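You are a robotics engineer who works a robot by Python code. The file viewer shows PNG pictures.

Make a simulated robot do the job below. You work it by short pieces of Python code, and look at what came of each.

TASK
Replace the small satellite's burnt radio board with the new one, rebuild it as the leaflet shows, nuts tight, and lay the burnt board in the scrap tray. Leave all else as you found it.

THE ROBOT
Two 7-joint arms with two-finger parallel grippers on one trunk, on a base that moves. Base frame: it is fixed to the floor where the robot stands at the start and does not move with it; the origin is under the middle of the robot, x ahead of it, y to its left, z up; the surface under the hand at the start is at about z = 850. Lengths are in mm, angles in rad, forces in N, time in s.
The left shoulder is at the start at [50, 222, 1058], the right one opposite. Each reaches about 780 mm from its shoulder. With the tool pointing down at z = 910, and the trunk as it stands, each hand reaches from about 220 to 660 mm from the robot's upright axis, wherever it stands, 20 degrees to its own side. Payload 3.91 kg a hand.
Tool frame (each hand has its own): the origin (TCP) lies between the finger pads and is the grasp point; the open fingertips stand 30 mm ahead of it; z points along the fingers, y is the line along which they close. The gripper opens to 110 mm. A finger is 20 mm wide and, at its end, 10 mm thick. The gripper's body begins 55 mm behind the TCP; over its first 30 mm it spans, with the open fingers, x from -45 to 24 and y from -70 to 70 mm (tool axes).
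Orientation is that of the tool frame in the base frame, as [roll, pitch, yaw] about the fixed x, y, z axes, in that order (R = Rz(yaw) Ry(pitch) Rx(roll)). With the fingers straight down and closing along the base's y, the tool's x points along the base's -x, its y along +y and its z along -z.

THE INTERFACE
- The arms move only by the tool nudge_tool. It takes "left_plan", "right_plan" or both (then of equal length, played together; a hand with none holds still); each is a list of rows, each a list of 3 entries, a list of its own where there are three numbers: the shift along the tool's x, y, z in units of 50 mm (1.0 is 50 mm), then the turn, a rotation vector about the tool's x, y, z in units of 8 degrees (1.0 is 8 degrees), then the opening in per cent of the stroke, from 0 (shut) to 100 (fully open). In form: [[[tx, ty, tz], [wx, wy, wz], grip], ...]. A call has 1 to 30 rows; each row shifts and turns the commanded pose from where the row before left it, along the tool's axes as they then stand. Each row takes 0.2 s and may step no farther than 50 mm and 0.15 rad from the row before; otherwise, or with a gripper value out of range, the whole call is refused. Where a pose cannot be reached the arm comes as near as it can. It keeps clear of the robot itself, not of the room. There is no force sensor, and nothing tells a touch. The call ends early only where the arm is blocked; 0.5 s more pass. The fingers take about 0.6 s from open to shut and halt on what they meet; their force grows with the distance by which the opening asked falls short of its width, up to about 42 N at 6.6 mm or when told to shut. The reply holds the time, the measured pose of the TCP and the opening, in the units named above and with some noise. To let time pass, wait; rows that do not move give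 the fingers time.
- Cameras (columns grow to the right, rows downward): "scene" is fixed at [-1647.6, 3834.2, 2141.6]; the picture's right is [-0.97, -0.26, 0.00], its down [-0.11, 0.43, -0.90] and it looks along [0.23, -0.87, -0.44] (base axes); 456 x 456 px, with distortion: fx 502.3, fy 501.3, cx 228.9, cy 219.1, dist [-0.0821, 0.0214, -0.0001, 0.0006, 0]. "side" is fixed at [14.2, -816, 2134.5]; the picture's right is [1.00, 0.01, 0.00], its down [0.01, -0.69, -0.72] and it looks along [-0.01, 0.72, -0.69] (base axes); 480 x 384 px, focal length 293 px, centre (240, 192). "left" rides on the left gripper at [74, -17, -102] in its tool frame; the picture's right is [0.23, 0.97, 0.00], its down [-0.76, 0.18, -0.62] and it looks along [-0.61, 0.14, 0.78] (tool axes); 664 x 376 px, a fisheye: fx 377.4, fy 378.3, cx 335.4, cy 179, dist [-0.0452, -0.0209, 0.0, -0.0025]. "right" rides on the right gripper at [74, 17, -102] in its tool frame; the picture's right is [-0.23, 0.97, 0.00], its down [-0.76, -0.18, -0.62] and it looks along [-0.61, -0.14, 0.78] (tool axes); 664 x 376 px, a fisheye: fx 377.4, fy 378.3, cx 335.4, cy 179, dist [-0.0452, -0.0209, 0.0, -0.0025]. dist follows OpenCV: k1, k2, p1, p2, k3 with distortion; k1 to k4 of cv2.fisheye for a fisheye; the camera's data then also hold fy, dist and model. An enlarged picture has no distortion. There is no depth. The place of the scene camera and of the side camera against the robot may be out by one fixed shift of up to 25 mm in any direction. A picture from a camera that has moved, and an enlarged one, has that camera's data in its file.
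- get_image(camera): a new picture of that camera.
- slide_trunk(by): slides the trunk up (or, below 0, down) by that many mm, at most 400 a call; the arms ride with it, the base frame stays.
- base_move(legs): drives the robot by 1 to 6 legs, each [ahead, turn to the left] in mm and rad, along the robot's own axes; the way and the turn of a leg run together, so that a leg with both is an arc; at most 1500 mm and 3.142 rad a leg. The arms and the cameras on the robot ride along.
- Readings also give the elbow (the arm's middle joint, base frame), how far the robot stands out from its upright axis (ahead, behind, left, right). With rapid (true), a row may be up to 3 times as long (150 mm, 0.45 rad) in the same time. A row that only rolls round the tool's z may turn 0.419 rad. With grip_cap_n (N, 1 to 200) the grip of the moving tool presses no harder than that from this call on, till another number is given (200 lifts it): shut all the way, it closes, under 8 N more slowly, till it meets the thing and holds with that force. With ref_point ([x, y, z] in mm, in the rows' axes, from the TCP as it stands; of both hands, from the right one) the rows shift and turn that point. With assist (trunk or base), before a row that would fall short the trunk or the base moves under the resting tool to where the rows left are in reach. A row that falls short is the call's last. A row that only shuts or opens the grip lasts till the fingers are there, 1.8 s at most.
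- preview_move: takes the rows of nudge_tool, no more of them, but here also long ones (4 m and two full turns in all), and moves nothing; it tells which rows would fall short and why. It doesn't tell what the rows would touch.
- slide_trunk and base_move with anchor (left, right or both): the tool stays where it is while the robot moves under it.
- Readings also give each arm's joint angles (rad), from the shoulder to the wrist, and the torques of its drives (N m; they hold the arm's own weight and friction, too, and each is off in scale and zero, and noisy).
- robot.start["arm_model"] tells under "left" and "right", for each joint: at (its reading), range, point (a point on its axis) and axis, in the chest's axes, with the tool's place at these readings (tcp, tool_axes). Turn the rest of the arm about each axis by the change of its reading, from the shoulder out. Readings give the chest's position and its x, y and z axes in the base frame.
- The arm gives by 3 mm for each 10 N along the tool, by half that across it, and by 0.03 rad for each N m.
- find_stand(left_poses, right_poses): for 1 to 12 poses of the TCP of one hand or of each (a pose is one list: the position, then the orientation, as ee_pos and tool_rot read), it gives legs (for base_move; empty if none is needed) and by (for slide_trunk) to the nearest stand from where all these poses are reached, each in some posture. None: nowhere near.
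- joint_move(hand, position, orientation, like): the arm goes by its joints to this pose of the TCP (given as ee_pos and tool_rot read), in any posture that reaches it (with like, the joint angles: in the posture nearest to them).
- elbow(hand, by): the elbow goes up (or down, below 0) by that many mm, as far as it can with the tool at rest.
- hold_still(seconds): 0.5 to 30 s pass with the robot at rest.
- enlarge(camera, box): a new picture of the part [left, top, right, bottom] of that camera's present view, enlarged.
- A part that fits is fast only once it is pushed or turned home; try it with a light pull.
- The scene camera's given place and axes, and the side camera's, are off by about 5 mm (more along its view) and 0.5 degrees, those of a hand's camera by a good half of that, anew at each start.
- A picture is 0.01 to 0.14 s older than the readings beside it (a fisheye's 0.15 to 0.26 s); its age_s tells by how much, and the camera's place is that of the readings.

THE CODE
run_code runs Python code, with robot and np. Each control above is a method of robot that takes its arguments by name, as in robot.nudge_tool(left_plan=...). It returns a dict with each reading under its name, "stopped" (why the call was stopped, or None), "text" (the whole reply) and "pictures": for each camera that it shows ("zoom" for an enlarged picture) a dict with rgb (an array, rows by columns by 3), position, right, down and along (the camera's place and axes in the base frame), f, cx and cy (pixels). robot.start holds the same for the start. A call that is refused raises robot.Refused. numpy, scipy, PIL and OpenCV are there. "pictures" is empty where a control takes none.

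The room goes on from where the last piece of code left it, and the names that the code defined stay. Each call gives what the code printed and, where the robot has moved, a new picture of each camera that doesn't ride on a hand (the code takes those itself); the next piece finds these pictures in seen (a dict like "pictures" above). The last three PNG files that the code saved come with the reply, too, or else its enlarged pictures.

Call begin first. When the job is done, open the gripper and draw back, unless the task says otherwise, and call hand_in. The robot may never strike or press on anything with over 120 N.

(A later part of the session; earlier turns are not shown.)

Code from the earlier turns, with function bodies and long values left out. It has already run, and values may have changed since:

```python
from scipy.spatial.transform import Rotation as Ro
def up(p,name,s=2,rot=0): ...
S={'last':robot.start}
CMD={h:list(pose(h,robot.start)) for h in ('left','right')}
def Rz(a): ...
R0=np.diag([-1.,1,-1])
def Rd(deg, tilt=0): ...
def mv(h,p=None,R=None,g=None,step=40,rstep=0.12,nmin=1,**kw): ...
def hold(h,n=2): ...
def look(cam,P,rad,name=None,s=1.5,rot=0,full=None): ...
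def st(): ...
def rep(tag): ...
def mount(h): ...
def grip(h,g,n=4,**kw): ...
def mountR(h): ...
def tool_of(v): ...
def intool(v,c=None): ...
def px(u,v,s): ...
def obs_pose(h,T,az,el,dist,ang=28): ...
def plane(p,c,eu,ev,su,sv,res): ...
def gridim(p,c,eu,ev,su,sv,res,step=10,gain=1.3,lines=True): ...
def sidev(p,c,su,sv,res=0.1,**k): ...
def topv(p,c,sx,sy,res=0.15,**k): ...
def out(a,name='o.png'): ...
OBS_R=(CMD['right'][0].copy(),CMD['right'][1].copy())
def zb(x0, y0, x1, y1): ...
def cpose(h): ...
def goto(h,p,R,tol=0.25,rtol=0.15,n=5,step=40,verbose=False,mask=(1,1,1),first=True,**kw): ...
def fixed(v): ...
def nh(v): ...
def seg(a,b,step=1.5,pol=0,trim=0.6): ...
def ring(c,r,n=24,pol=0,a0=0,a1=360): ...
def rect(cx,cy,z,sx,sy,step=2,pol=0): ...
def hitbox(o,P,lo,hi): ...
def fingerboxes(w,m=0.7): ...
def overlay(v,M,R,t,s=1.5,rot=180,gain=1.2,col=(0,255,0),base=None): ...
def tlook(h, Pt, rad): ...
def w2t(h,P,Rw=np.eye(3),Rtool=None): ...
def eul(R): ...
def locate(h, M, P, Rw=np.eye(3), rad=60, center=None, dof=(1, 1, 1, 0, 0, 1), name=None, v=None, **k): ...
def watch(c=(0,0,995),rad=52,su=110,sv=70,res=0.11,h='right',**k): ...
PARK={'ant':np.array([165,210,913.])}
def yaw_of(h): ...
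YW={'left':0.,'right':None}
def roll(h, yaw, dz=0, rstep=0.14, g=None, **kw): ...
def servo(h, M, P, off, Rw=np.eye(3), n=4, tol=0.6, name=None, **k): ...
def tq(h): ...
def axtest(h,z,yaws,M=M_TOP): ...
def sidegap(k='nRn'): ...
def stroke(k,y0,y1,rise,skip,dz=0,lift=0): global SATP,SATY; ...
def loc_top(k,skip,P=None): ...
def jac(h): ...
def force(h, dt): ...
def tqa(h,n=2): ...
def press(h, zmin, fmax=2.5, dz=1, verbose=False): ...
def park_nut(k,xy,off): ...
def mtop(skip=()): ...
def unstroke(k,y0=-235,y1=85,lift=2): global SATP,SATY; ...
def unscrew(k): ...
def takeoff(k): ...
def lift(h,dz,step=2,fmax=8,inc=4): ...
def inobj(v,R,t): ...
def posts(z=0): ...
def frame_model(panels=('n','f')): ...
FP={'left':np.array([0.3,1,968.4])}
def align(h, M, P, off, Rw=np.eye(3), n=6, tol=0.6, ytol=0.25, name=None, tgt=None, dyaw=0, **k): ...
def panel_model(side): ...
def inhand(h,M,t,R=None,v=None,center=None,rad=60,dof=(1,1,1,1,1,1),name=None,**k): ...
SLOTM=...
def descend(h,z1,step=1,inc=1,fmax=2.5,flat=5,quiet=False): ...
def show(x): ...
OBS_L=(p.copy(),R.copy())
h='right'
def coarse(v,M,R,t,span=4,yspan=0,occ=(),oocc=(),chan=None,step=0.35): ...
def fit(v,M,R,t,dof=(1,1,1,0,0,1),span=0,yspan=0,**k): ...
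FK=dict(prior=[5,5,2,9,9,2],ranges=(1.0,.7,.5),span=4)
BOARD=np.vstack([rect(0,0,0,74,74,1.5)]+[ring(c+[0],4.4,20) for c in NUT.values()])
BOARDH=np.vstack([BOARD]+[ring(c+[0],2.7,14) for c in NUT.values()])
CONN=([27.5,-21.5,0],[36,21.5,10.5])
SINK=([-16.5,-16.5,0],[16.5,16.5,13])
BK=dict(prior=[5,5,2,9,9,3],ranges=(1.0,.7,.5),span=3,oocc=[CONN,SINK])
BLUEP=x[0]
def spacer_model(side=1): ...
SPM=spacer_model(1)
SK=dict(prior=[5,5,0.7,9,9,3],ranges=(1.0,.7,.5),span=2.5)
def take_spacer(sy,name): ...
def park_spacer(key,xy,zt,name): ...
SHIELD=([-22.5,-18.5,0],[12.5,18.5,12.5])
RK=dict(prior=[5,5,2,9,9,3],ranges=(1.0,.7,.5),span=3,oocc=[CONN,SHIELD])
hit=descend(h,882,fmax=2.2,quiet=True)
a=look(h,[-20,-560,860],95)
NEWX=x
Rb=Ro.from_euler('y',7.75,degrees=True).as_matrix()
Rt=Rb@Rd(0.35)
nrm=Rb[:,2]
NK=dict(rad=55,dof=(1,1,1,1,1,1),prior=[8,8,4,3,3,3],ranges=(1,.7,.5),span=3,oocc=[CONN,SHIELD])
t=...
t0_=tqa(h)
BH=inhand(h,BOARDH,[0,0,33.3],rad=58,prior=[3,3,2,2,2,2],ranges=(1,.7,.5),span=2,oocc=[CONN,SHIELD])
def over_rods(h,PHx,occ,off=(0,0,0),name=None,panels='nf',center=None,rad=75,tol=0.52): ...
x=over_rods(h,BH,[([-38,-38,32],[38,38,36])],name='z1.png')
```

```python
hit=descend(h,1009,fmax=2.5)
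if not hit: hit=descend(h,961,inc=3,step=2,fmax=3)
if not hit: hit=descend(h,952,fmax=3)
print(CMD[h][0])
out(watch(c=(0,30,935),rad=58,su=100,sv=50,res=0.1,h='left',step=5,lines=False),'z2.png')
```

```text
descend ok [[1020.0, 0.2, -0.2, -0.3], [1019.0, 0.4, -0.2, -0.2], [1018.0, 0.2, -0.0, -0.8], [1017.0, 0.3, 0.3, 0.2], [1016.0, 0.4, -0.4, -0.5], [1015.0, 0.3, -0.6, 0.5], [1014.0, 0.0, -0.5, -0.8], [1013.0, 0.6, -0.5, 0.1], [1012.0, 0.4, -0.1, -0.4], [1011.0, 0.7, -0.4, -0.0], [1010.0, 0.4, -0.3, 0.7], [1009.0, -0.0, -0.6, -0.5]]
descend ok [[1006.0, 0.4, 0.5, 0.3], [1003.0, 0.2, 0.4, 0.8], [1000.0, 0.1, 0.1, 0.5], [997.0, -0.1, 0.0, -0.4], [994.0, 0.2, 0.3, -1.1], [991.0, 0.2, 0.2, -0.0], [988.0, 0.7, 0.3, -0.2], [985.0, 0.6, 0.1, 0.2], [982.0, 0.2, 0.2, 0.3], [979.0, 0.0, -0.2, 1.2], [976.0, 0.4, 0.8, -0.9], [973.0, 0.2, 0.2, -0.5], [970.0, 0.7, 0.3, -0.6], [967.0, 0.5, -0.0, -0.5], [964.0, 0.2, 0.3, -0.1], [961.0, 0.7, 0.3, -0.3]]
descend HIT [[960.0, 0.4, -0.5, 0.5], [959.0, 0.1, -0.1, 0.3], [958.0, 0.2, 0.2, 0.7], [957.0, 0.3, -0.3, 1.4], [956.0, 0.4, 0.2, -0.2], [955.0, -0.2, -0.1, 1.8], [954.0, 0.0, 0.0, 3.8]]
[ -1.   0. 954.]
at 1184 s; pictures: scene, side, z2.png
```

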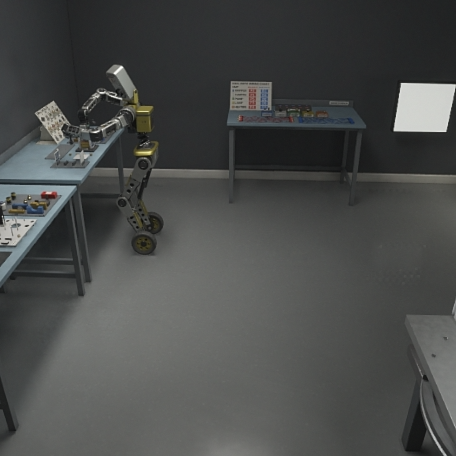

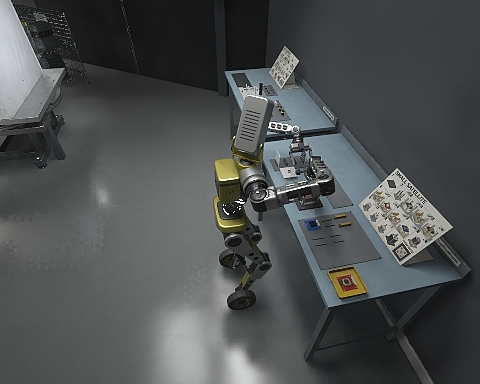

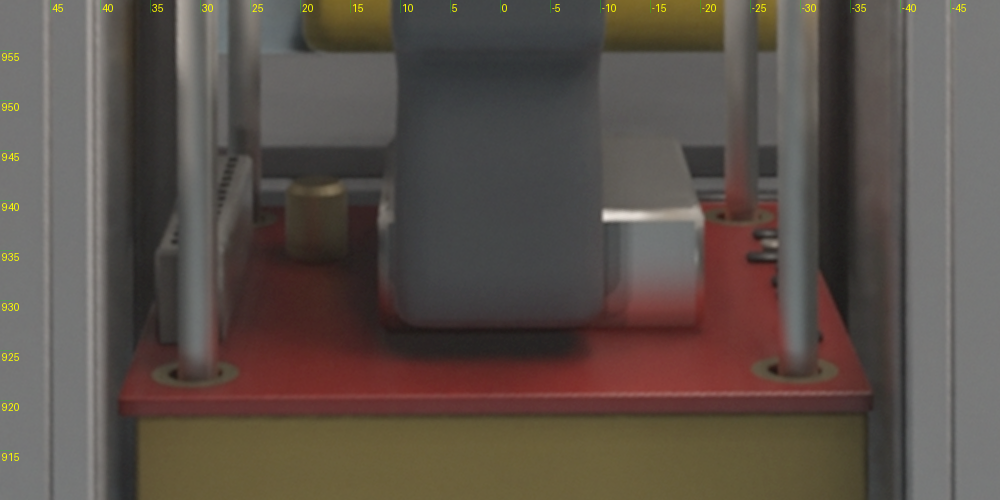

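```python
grip(h,48/1.1,4); mv(h,CMD[h][0]+[0,0,30],step=8); mv(h,[-1,0,1050],step=20); hold(h,2)
x=locate(h,BOARD,FP[h]-[0,0,44],rad=55,dof=(1,1,1,1,1,1),**{**RK,'prior':[5,5,2,2,2,3],'oocc':[CONN,SHIELD,([-50,-50,-50],[-44,50,44])]}); show(x)
def fetch_spacer(key,sy):
    h='right'; P=PARK[key+'P']; grip(h,26/1.1,1); mv(h,[round(P[0]),round(P[1]),1050]); mv(h,[round(P[0]),round(P[1]),925]); hold(h,2)
    x=align(h,SPM,P,[0,0,0],rad=50,**SK); assert np.abs(x[2]['e']).max()<0.8 and x[2]['inl']>0.6
    mv(h,[*CMD[h][0][:2],round(x[0][2]+24.6)],step=6); zt=CMD[h][0][2]-x[0][2]; hold(h,1)
    grip(h,0,5,grip_cap_n=30); print(S['last'][h+'_gripper_width'],zt)
    mv(h,CMD[h][0]+[0,0,10],step=3); mv(h,[*CMD[h][0][:2],1060],step=25); mv(h,[-1,30*sy,1060]); mv(h,[-1,30*sy,round(FP[h][2]+13.5+5+20+zt)],step=10); hold(h,2)
    ih=inhand(h,SPM,[0,0,zt],rad=48,prior=[3,1,.5,1,1,1],ranges=(1,.7,.5),span=2)
    tb=ih[1]+ih[0]@[0,0,-20]
    x=over_rods(h,(ih[0],tb),[([-37,-7,zt-1],[37,7,zt+21])],off=(0,30*sy,0),name='z1.png',center=[0,10*sy,967])
    return zt,x
zt,x=fetch_spacer('sr',-1)
out(watch(c=(0,-30,985),rad=58,su=100,sv=50,res=0.1,h='left',step=5,lines=False),'z2.png'); print(CMD[h][0])
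```

```text
[ -0.28   0.35 921.1 ] [0.06 0.11 0.07] {'n': 216, 'inl': 0.96, 'med': 0.034, 'cov': 0.92, 'tilt': array([ 0.08,  0.13, -0.04])}
align 1 err [-0.01  0.02] 0.04 at [ 130.99 -236.98  875.27] [-0.18  0.    0.29] 0.86 253 tilt [ 0.18 -0.    0.12]
10.7 24.730043579779135
in hand [ 0.74  0.05 24.86] [ 0.83  0.2  -0.02] {'n': 160, 'inl': 0.84, 'med': 0.065, 'cov': 0.84}
align 1 err [ 0.03 -0.18] 0.24 at [ -0.86   0.17 966.3 ] [-0.12 -0.13  0.17] 0.97 150 tilt [ 0.11  0.13 -0.09]
[   0.  -30. 1029.]
at 1206 s; pictures: scene, side, z1.png, z2.png
```

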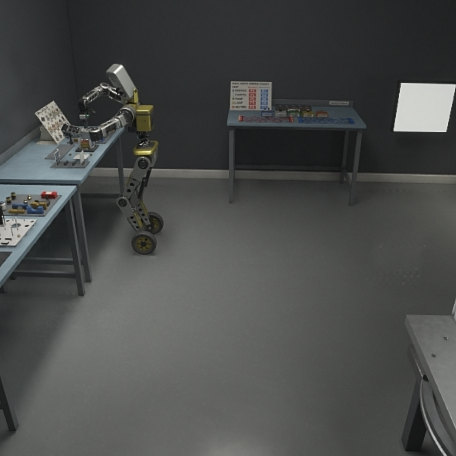

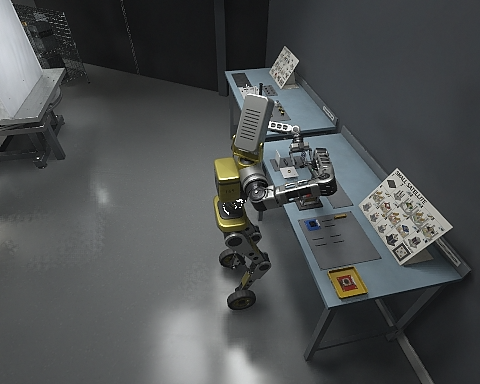

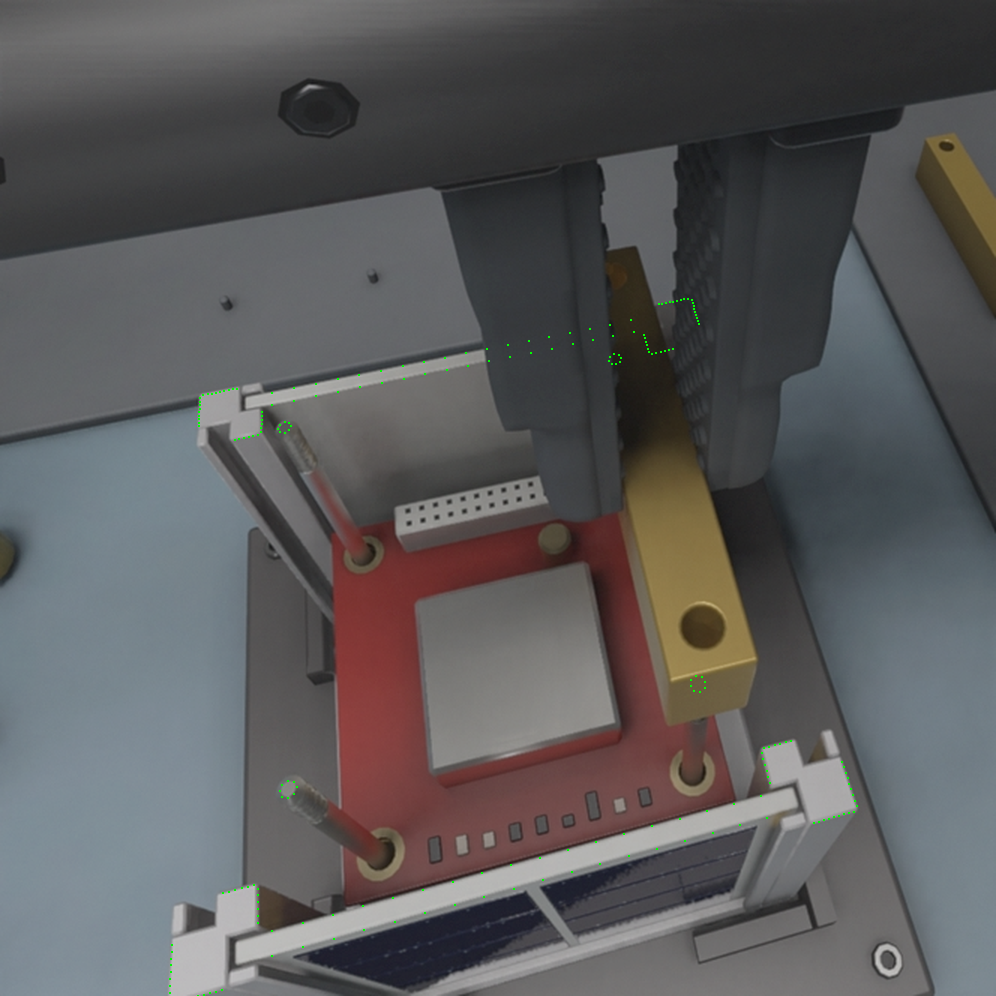

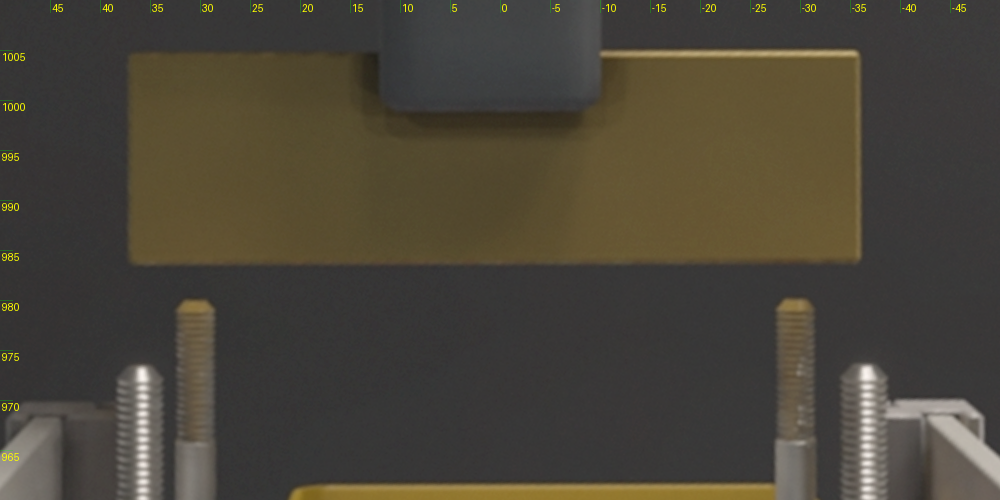

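```python
def seat(h,z_in,z_near,z_min,fseat=3):
    hit=descend(h,z_in,fmax=2.5,quiet=True)
    if hit: return False
    hit=descend(h,z_near,inc=3,step=2,fmax=3,quiet=True)
    if hit: return False
    return descend(h,z_min,fmax=fseat,quiet=True)
ok=seat(h,1019,971,963); print(ok,CMD[h][0]); assert ok and CMD[h][0][2]<=968
grip(h,22/1.1,4); mv(h,CMD[h][0]+[0,0,30],step=8); mv(h,[-1,-30,1050],step=20)
a=watch(c=(0,-30,940),rad=58,su=100,sv=50,res=0.1,h='left',step=5,lines=False)
zt,x=fetch_spacer('sl',1)
out(np.vstack([watch(c=(0,30,985),rad=58,su=100,sv=50,res=0.1,h='left',step=5,lines=False),a]),'z2.png'); print(CMD[h][0])
```

```text
descend ok [[1024.0, 0.6, -0.3, 0.1], [1023.0, 0.3, -0.7, 0.8], [1022.0, 0.1, -0.5, 0.1], [1021.0, 0.8, 0.0, 0.2], [1020.0, 0.1, -0.1, -0.4], [1019.0, 0.5, -0.2, -0.4]]
descend ok [[986.0, 0.5, 0.3, -0.2], [983.0, 0.9, 0.1, 0.1], [980.0, 0.7, 0.4, -0.0], [977.0, 0.7, -0.1, -0.8], [974.0, 0.7, 0.3, 0.6], [971.0, 0.3, 0.5, -0.4]]
descend HIT [[970.0, -0.8, -0.7, 1.3], [969.0, -0.2, -0.6, 0.8], [968.0, 0.5, -0.6, 0.3], [967.0, 0.3, -0.4, 0.7], [966.0, -0.2, -0.6, 4.7]]
True [  0. -30. 966.]
align 3 err [ 0.39 -0.02] 0.03 at [ 129.39 -178.02  875.62] [-0.17 -0.02  0.52] 0.86 253 tilt [ 0.17  0.02 -0.15]
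11.1 24.38379974540362
in hand [-0.34  0.15 24.63] [-0.15  0.28 -0.07] {'n': 158, 'inl': 0.8, 'med': 0.089, 'cov': 0.8}
align 2 err [-0.11  0.14] 0.23 at [ -0.82   0.24 966.01] [-0.08 -0.05  0.1 ] 0.92 145 tilt [ 0.08  0.05 -0.06]
[  -1.   30. 1029.]
at 1258 s; pictures: scene, side, z1.png, z2.png
```

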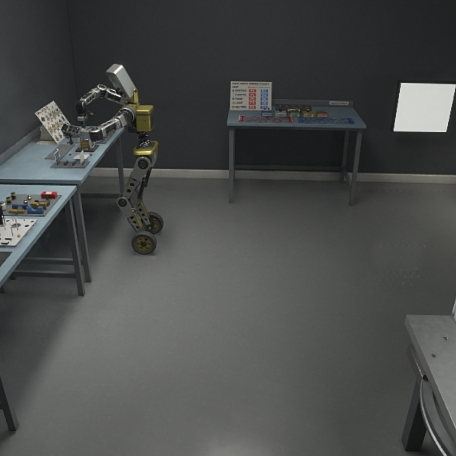

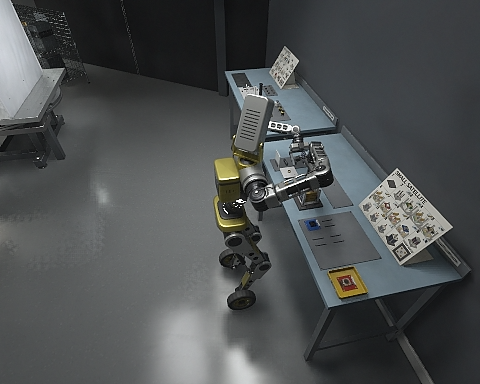

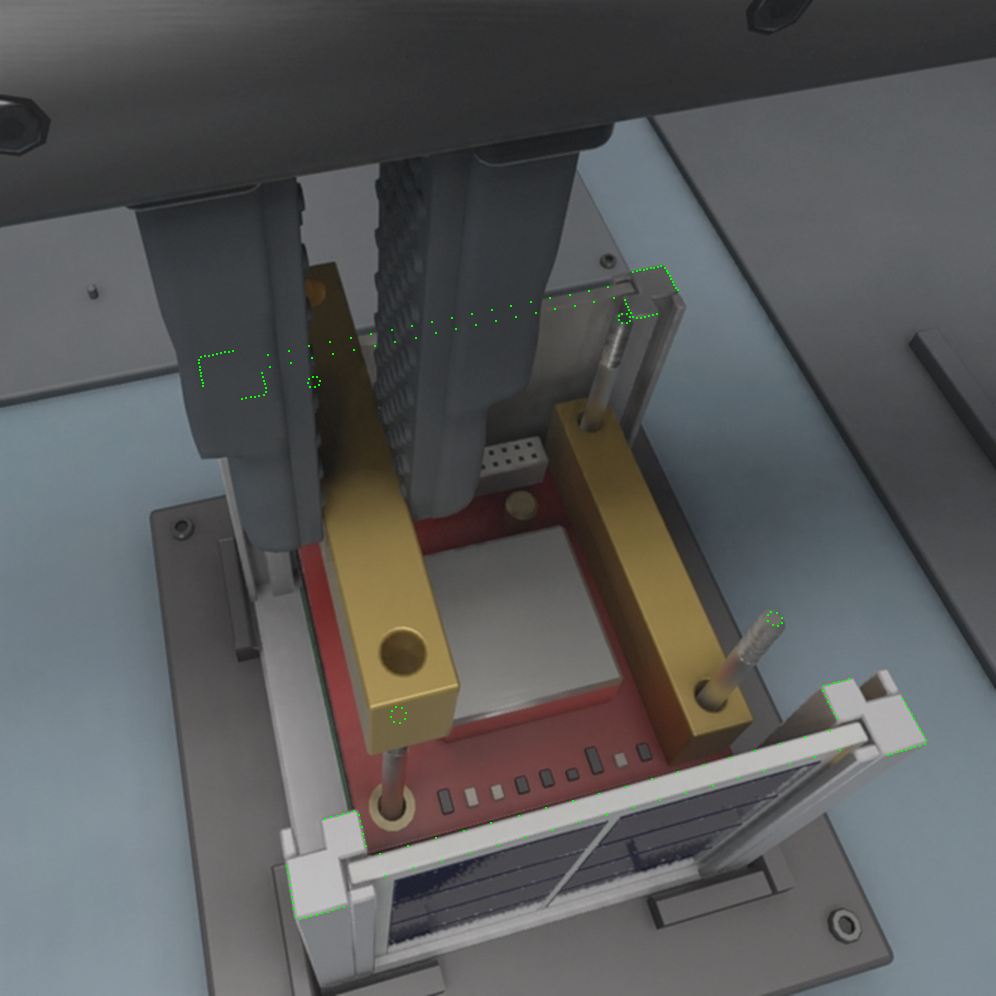

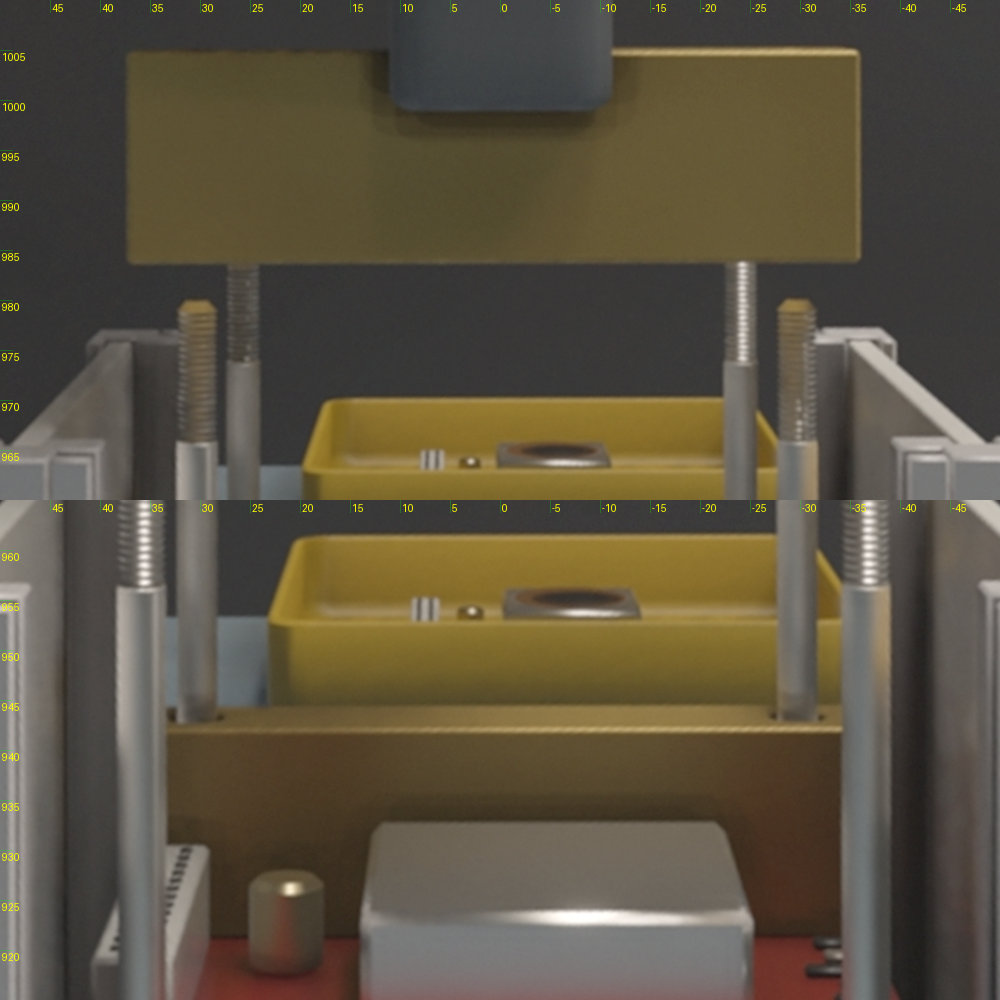

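```python
ok=seat(h,1019,971,963); print(ok,CMD[h][0]); assert ok and CMD[h][0][2]<=968
grip(h,22/1.1,4); mv(h,CMD[h][0]+[0,0,30],step=8); mv(h,[-1,30,1050],step=20)
a=watch(c=(0,30,935),rad=58,su=100,sv=45,res=0.1,h='left',step=5,lines=False)
grip(h,46/1.1,1); mv(h,[-47,-200,1050]); mv(h,[-47,-200,925]); hold(h,2)
x=align(h,BOARDH,BLUEP,[0,0,0],rad=55,**BK); assert np.abs(x[2]['e']).max()<0.8 and x[2]['inl']>0.6
mv(h,[*CMD[h][0][:2],round(x[0][2]+33)],step=6); hold(h,1); grip(h,0,5,grip_cap_n=25); print(S['last'][h+'_gripper_width'])
mv(h,CMD[h][0]+[0,0,10],step=3); mv(h,[*CMD[h][0][:2],1050],step=25); mv(h,[-1,0,1050]); mv(h,[-1,0,1021],step=10); hold(h,2)
BH=inhand(h,BOARDH,[0,0,33.1],rad=58,prior=[3,3,2,2,2,2],ranges=(1,.7,.5),span=2,oocc=[CONN,SINK])
x=over_rods(h,BH,[([-38,-38,32],[38,38,36])],name='z1.png')
out(np.vstack([watch(c=(0,30,980),rad=58,su=100,sv=40,res=0.1,h='left',step=5,lines=False),a]),'z2.png'); print(CMD[h][0])
```

```text
descend ok [[1024.0, 0.3, -0.2, -1.4], [1023.0, 0.1, -0.6, -0.8], [1022.0, -0.2, -0.5, 0.5], [1021.0, 0.0, -0.3, -0.7], [1020.0, -0.1, -0.6, -0.9], [1019.0, 0.3, -0.7, -1.0]]
descend ok [[986.0, 0.3, 0.3, 0.6], [983.0, 0.7, -0.4, 0.1], [980.0, 0.6, -0.5, -1.2], [977.0, 0.2, -0.8, 0.4], [974.0, 0.7, -0.1, -1.3], [971.0, 0.5, -0.1, -0.5]]
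descend HIT [[970.0, 0.6, -0.5, 0.1], [969.0, 1.5, -0.2, 0.2], [968.0, 0.4, -0.0, 0.5], [967.0, 0.7, -0.3, 0.6], [966.0, 1.2, -0.3, 3.2]]
True [ -1.  30. 966.]
align 1 err [-0.11  0.12] 0.12 at [ -47.11 -199.88  864.89] [ 0.03 -0.08  0.68] 0.99 201 tilt [-0.03  0.08 -0.16]
30.9
in hand [ 0.62  0.04 33.45] [0.39 0.43 0.13] {'n': 167, 'inl': 0.96, 'med': 0.03, 'cov': 0.95}
align 3 err [-0.36  0.44] -0.02 at [ -0.97  -0.52 965.3 ] [ 0.12 -0.07  0.13] 0.96 105 tilt [-0.12  0.07 -0.03]
[   0.   -1. 1021.]
at 1308 s; pictures: scene, side, z1.png, z2.png
```

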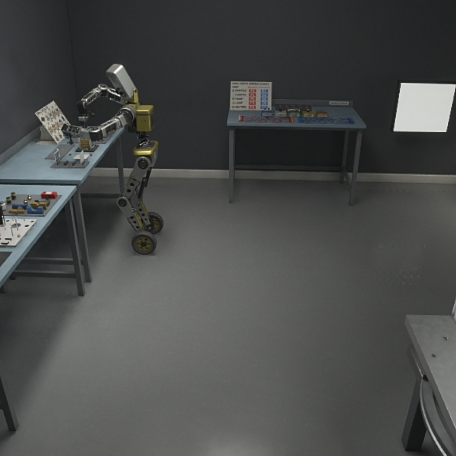

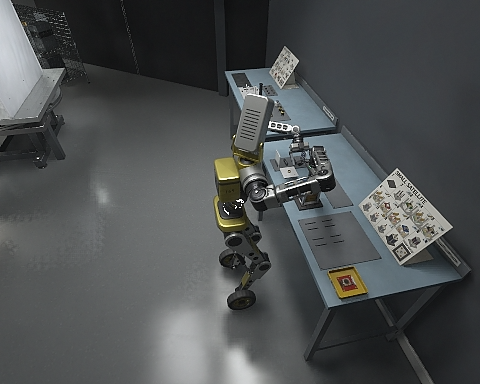

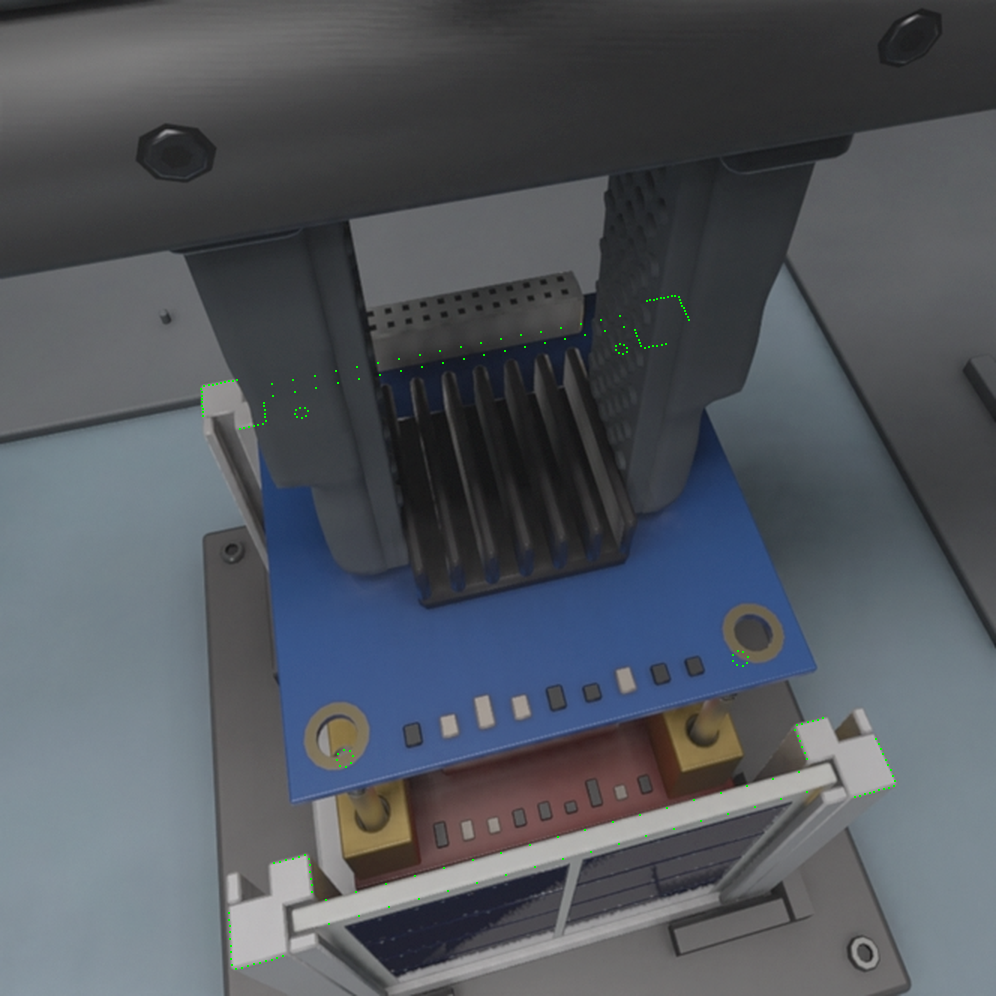

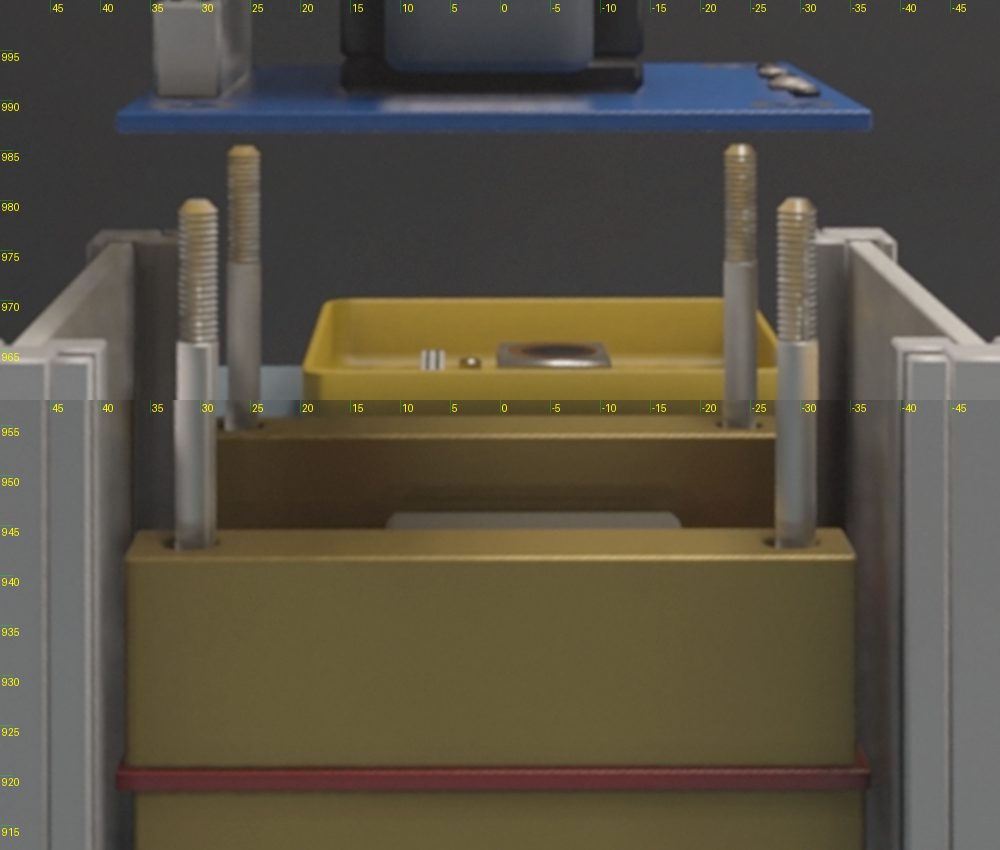

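```python
ok=seat(h,1009,982,972); print(ok,CMD[h][0]); assert ok and CMD[h][0][2]<=979
grip(h,44/1.1,4); mv(h,CMD[h][0]+[0,0,30],step=8); mv(h,[-1,0,1050],step=20); grip(h,100,4); hold(h,1)
x=locate(h,frame_model('nf'),FP[h],rad=68,**FK); show(x); FP[h]=x[0]
x=locate(h,BOARD,FP[h]-[0,0,22],v=x[2]['v'],dof=(1,1,1,1,1,1),name='z1.png',**{**BK,'prior':[5,5,2,2,2,3]}); show(x)
out(watch(c=(0,30,930),rad=75,su=110,sv=115,res=0.13,h='left',step=5,lines=False),'z2.png')
```

```text
descend ok [[1014.0, -0.0, 0.0, 0.3], [1013.0, 0.3, 0.9, -0.7], [1012.0, 0.3, -0.0, 0.1], [1011.0, 0.2, -0.0, 0.5], [1010.0, -0.2, -0.1, 0.2], [1009.0, 0.6, -0.0, 0.2]]
descend ok [[997.0, -0.4, -0.0, 0.1], [994.0, -0.5, -0.1, -0.5], [991.0, -0.9, 0.1, -0.2], [988.0, -0.3, -0.1, 0.1], [985.0, -0.1, 0.2, 0.9], [982.0, 0.1, -0.2, -0.3]]
descend HIT [[981.0, -0.1, -0.4, 0.8], [980.0, -0.0, -0.4, 0.1], [979.0, -0.1, -0.5, 0.7], [978.0, 0.1, -0.1, 1.4], [977.0, 0.5, -0.5, 1.3], [976.0, 0.5, -0.6, 3.6]]
True [  0.  -1. 976.]
[ -1.17  -0.06 965.74] [0.05 0.   0.09] {'n': 207, 'inl': 0.92, 'med': 0.096, 'cov': 0.92, 'tilt': array([-0.05, -0.  , -0.09])}
[ -0.38  -0.24 944.03] [0.22 0.02 0.11] {'n': 242, 'inl': 0.91, 'med': 0.041, 'cov': 0.89, 'tilt': array([-0.05, -0.  , -0.09])}
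at 1338 s; pictures: scene, side, z1.png, z2.png
```

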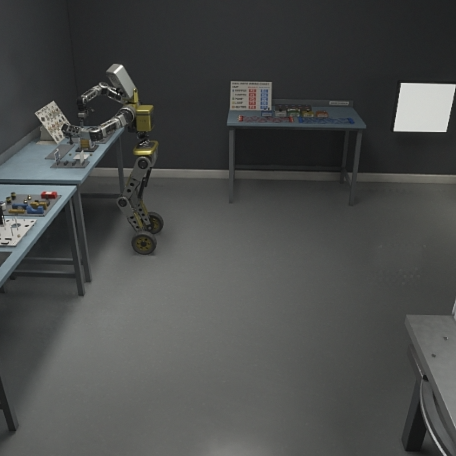

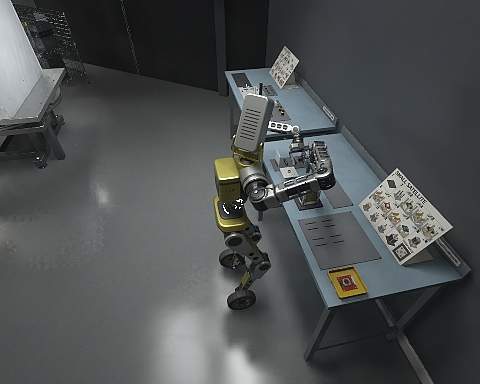

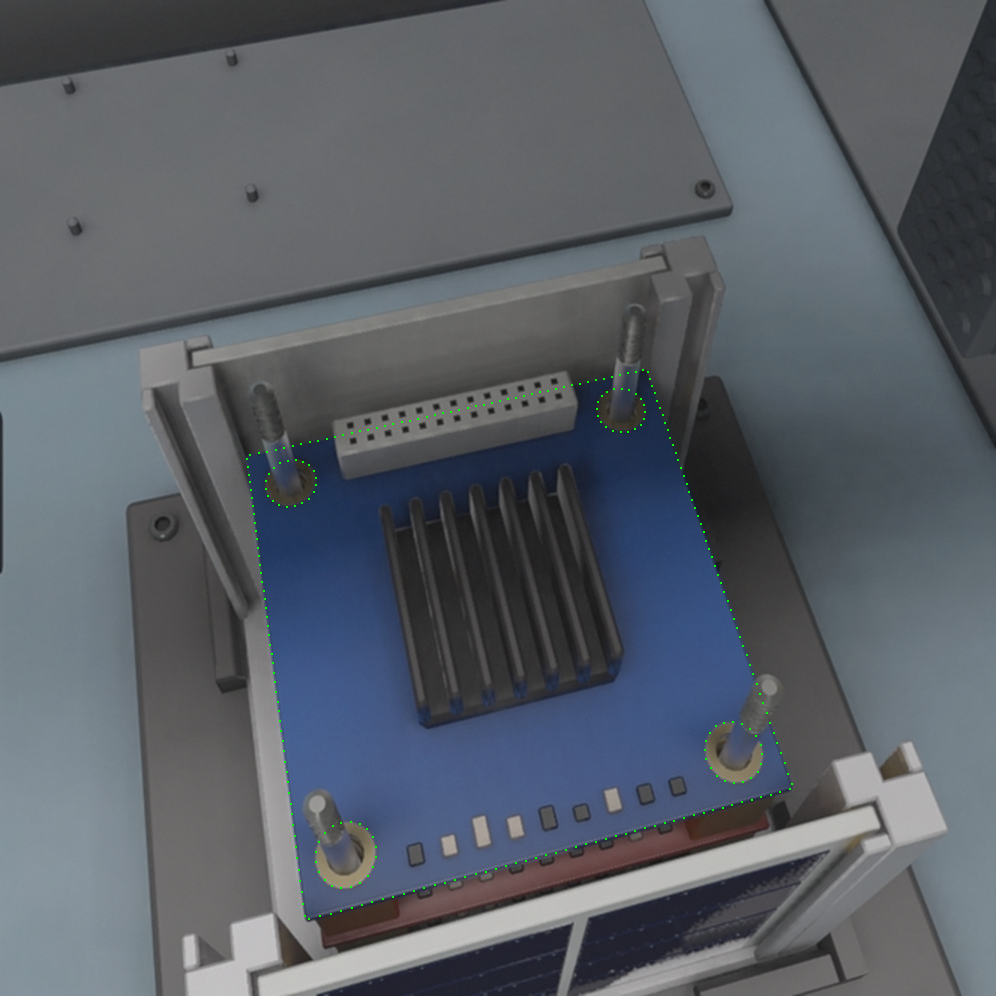

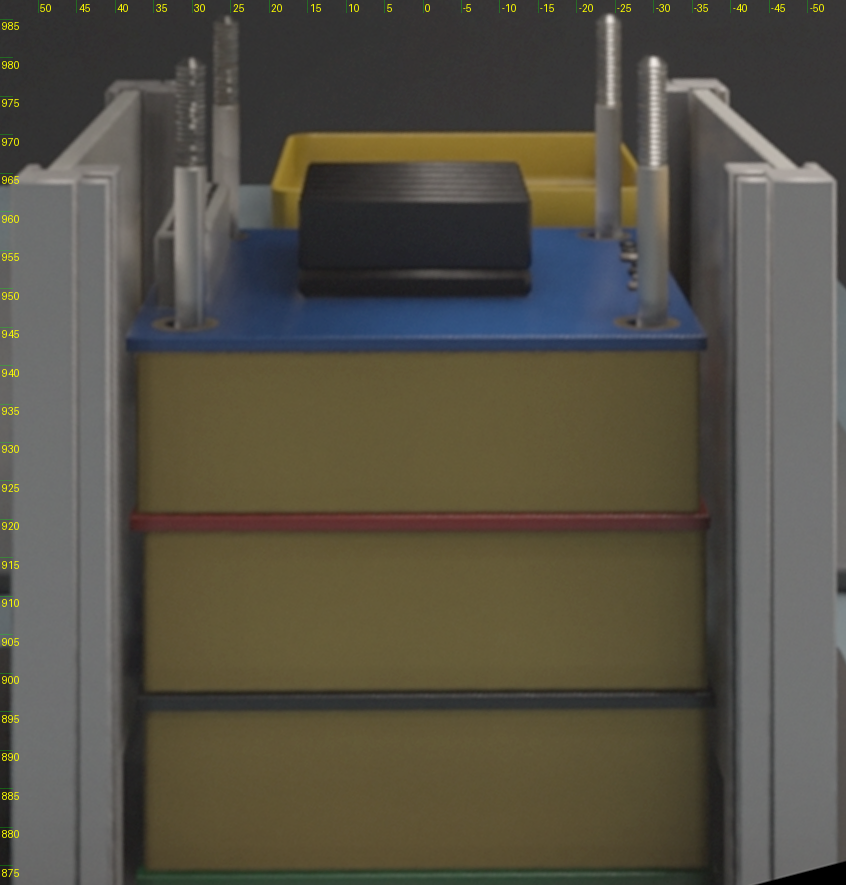

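```python
h='right'; mv(h,[-1,0,1100]); mv(h,[0,-200,1100]); roll(h,90,rstep=0.3); mv(h,OBS_R[0]+[0,-30,90],OBS_R[1]); mv(h,*OBS_R,step=20); hold(h,2)
h='left'; mv(h,OBS_L[0]+[0,20,80]); mv(h,[0,260,1100],Rd(-89.5)); YW[h]=-89.5
grip(h,26/1.1,1)
def hover_panel(key):
    P,y=PARK[key]; mv(h,[P[0],P[1],1060]); mv(h,[P[0],P[1],1000],step=15); hold(h,2)
    x=locate(h,SLOTM,[P[0],P[1],876.5],rad=55,prior=[5,5,.5,9,9,1],ranges=(1,.6),span=2.5,minmag=0.5,occ=[([-43,-6.5,45],[43,2,125])],name='z1.png'); show(x); print(x[0]-CMD[h][0]); return x
x=hover_panel('pr'); st()
```

```text
[111.03 363.   876.5 ] [-0.12 -0.02  0.15] {'n': 29, 'inl': 1.0, 'med': 0.005, 'cov': 1.0, 'tilt': array([ 0.12,  0.02, -0.16])}
[   1.02795247   -0.99877571 -123.49788419]
left [108.8 364.4 996.6] rpy [  0.03   0.06 -89.59] w 26.0 q [1.55, 0.9, -1.44, 1.24, 1.52, -1.67, -1.22] el [-165.  441. 1158.]
right [  16.8 -203.1 1013.9] rpy [ -0.03 -58.79  90.27] w 110.0 q [1.44, 1.19, -1.56, 1.72, 2.51, -1.07, -1.37] el [-238. -491. 1144.]
t 1356.6 chest [-418.2   -3.9 1158.7] [-400.0, 82.0]
at 1357 s; pictures: scene, side, z1.png
```

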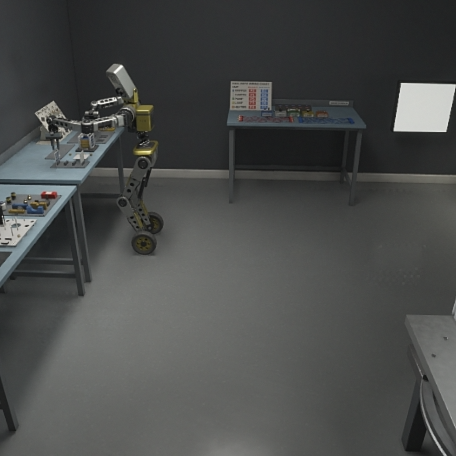

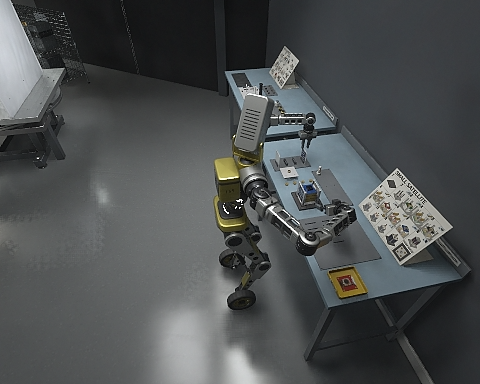

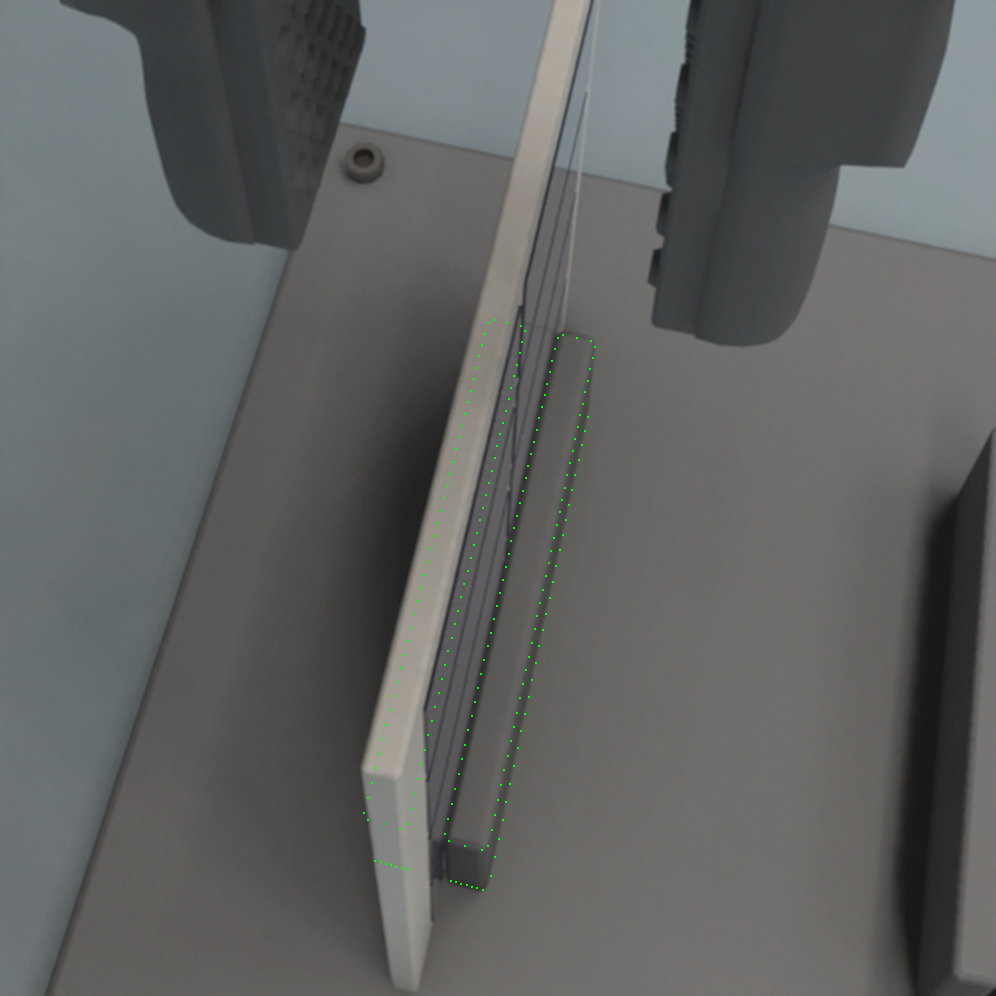

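```python
PANFULL=np.vstack([panel_model(-1)[np.abs(panel_model(-1)[:,2])>0.5],seg([-12,1.5,97],[41,1.5,97],1.5),seg([-12,-1.5,97],[41,-1.5,97],1.5),seg([41.5,-1.5,97],[41.5,1.5,97],0.3,trim=.4),seg([-41.5,-1.5,0],[-41.5,1.5,0],0.3,trim=.5)])
def loc_panel(key,lean=0,name='z1.png'):
    P,y=PARK[key]; v=tlook(h,[10,0,75],62)
    return locate(h,PANFULL,[P[0],P[1],856],Rz(np.radians(-90))@Ro.from_euler('x',lean,degrees=True).as_matrix(),v=v,dof=(1,1,1,1,0,1),prior=[3,3,.7,3,3,2],ranges=(1.5,1,.6),span=2,name=name)
x=loc_panel('pr'); show(x); top=x[0]+x[1]@[0,0,97]; print(top,top-CMD[h][0])
```

```text
[110.71 363.3  856.72] [  0.6   -0.77 -89.73] {'n': 230, 'inl': 0.71, 'med': 0.072, 'cov': 0.7, 'tilt': array([ 0.12,  0.02, -0.16])}
[109.2326778  363.48198562 953.70855336] [ -0.7673222   -0.51801438 -46.29144664]
at 1357 s; pictures: z1.png
```

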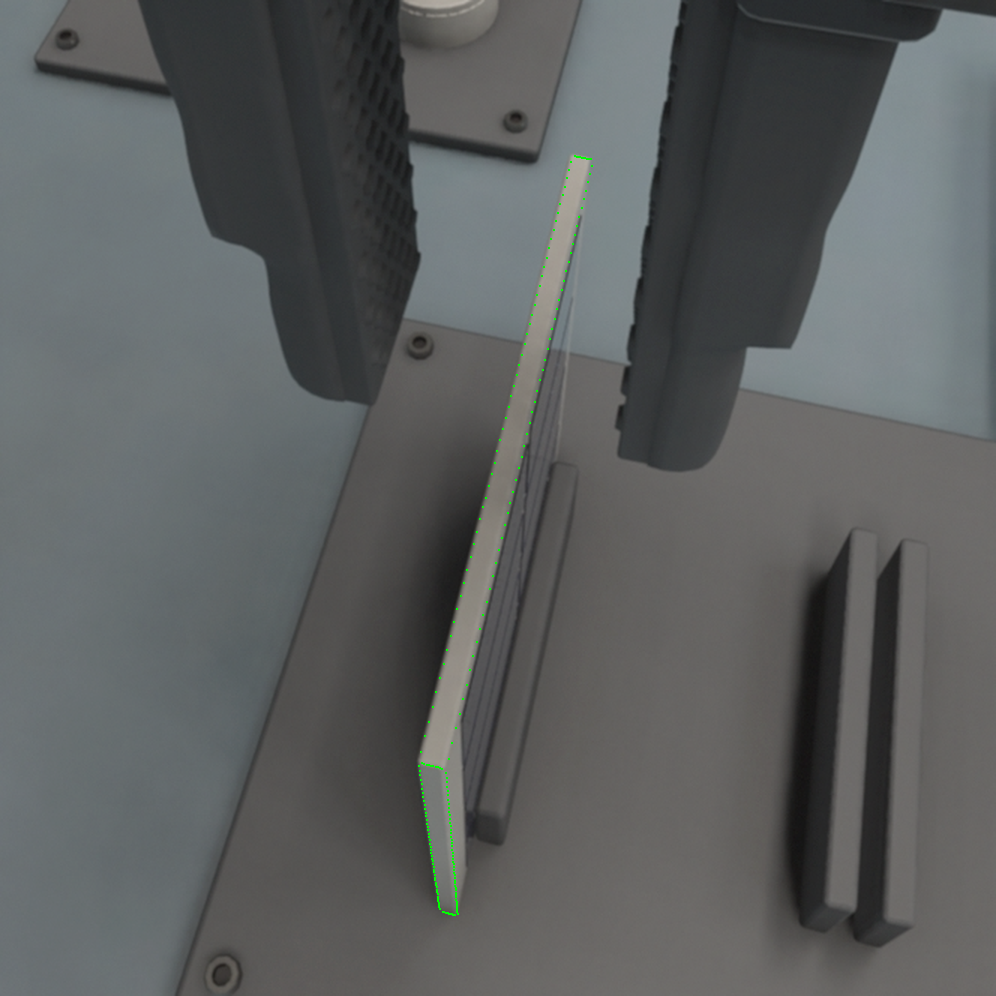

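```python
def pull_panel(xy,ztop):
    mv(h,[xy[0],xy[1],CMD[h][0][2]]); mv(h,[xy[0],xy[1],round(ztop+14.5)],step=6); zb=CMD[h][0][2]-ztop+97
    grip(h,10/1.1,3,grip_cap_n=30); t=tqa(h); grip(h,0,5); print(S['last']['left_gripper_width'],force(h,tqa(h)-t).round(1),zb)
    lift(h,28,2,inc=4,fmax=5); mv(h,[xy[0],xy[1],1125],step=20); roll(h,0.3,rstep=0.15); return zb
def present_panel(sy,zb,panels):
    mv(h,[0,46*sy+1,1125]); mv(h,[0,46*sy+1,round(FP[h][2]+zb+8)],step=8); hold(h,2)
    ph=inhand(h,panel_model(-1),[0,0,zb],center=[20,0,70],rad=55,dof=(1,1,0,1,1,1),prior=[1,.5,2,.3,.3,.3],ranges=(1.2,.7,.5))
    x=locate(h,frame_model(panels),FP[h],rad=70,center=[-5,12*sy,967],occ=[([-42.5,-2.2,zb-98],[42.5,2.2,zb+.5])],name='z1.png',**FK); show(x); FP[h]=x[0]
    print('err',(x[0]+x[1]@[0,46.1*sy,0]-CMD[h][0]-CMD[h][1]@ph[1]).round(2),'yaw',round(eul(x[1])[2]-YW[h]-eul(R0.T@ph[0])[2],2))
    out(watch(c=(0,46*sy,985),rad=62,su=110,sv=60,res=0.1,step=5,lines=False),'z2.png'); return ph
zb=pull_panel((110,363),953.7)
PH=present_panel(-1,zb,'nf')
```

```text
1.9 [ 0.3 -0.   0.1] 111.29999999999995
lift [[972.0, 0.5, -0.2, -0.5], [976.0, 0.2, 0.3, -0.3], [980.0, -0.3, 0.0, -0.3], [984.0, 0.4, 0.3, -0.3], [988.0, -0.5, 0.4, -0.8], [992.0, -0.7, 0.6, 0.1], [996.0, -0.7, 0.6, 0.0]]
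in hand [  0.72   0.14 111.3 ] [ 0.1  -0.1   0.11] {'n': 185, 'inl': 0.9, 'med': 0.094, 'cov': 0.89}
[  0.71  -0.82 969.25] [-0.21 -0.13  0.41] {'n': 162, 'inl': 0.88, 'med': 0.07, 'cov': 0.87, 'tilt': array([ 0.21,  0.13, -0.25])}
err [ 1.76 -2.05 -6.28] yaw -0.0
at 1380 s; pictures: scene, side, z1.png, z2.png
```

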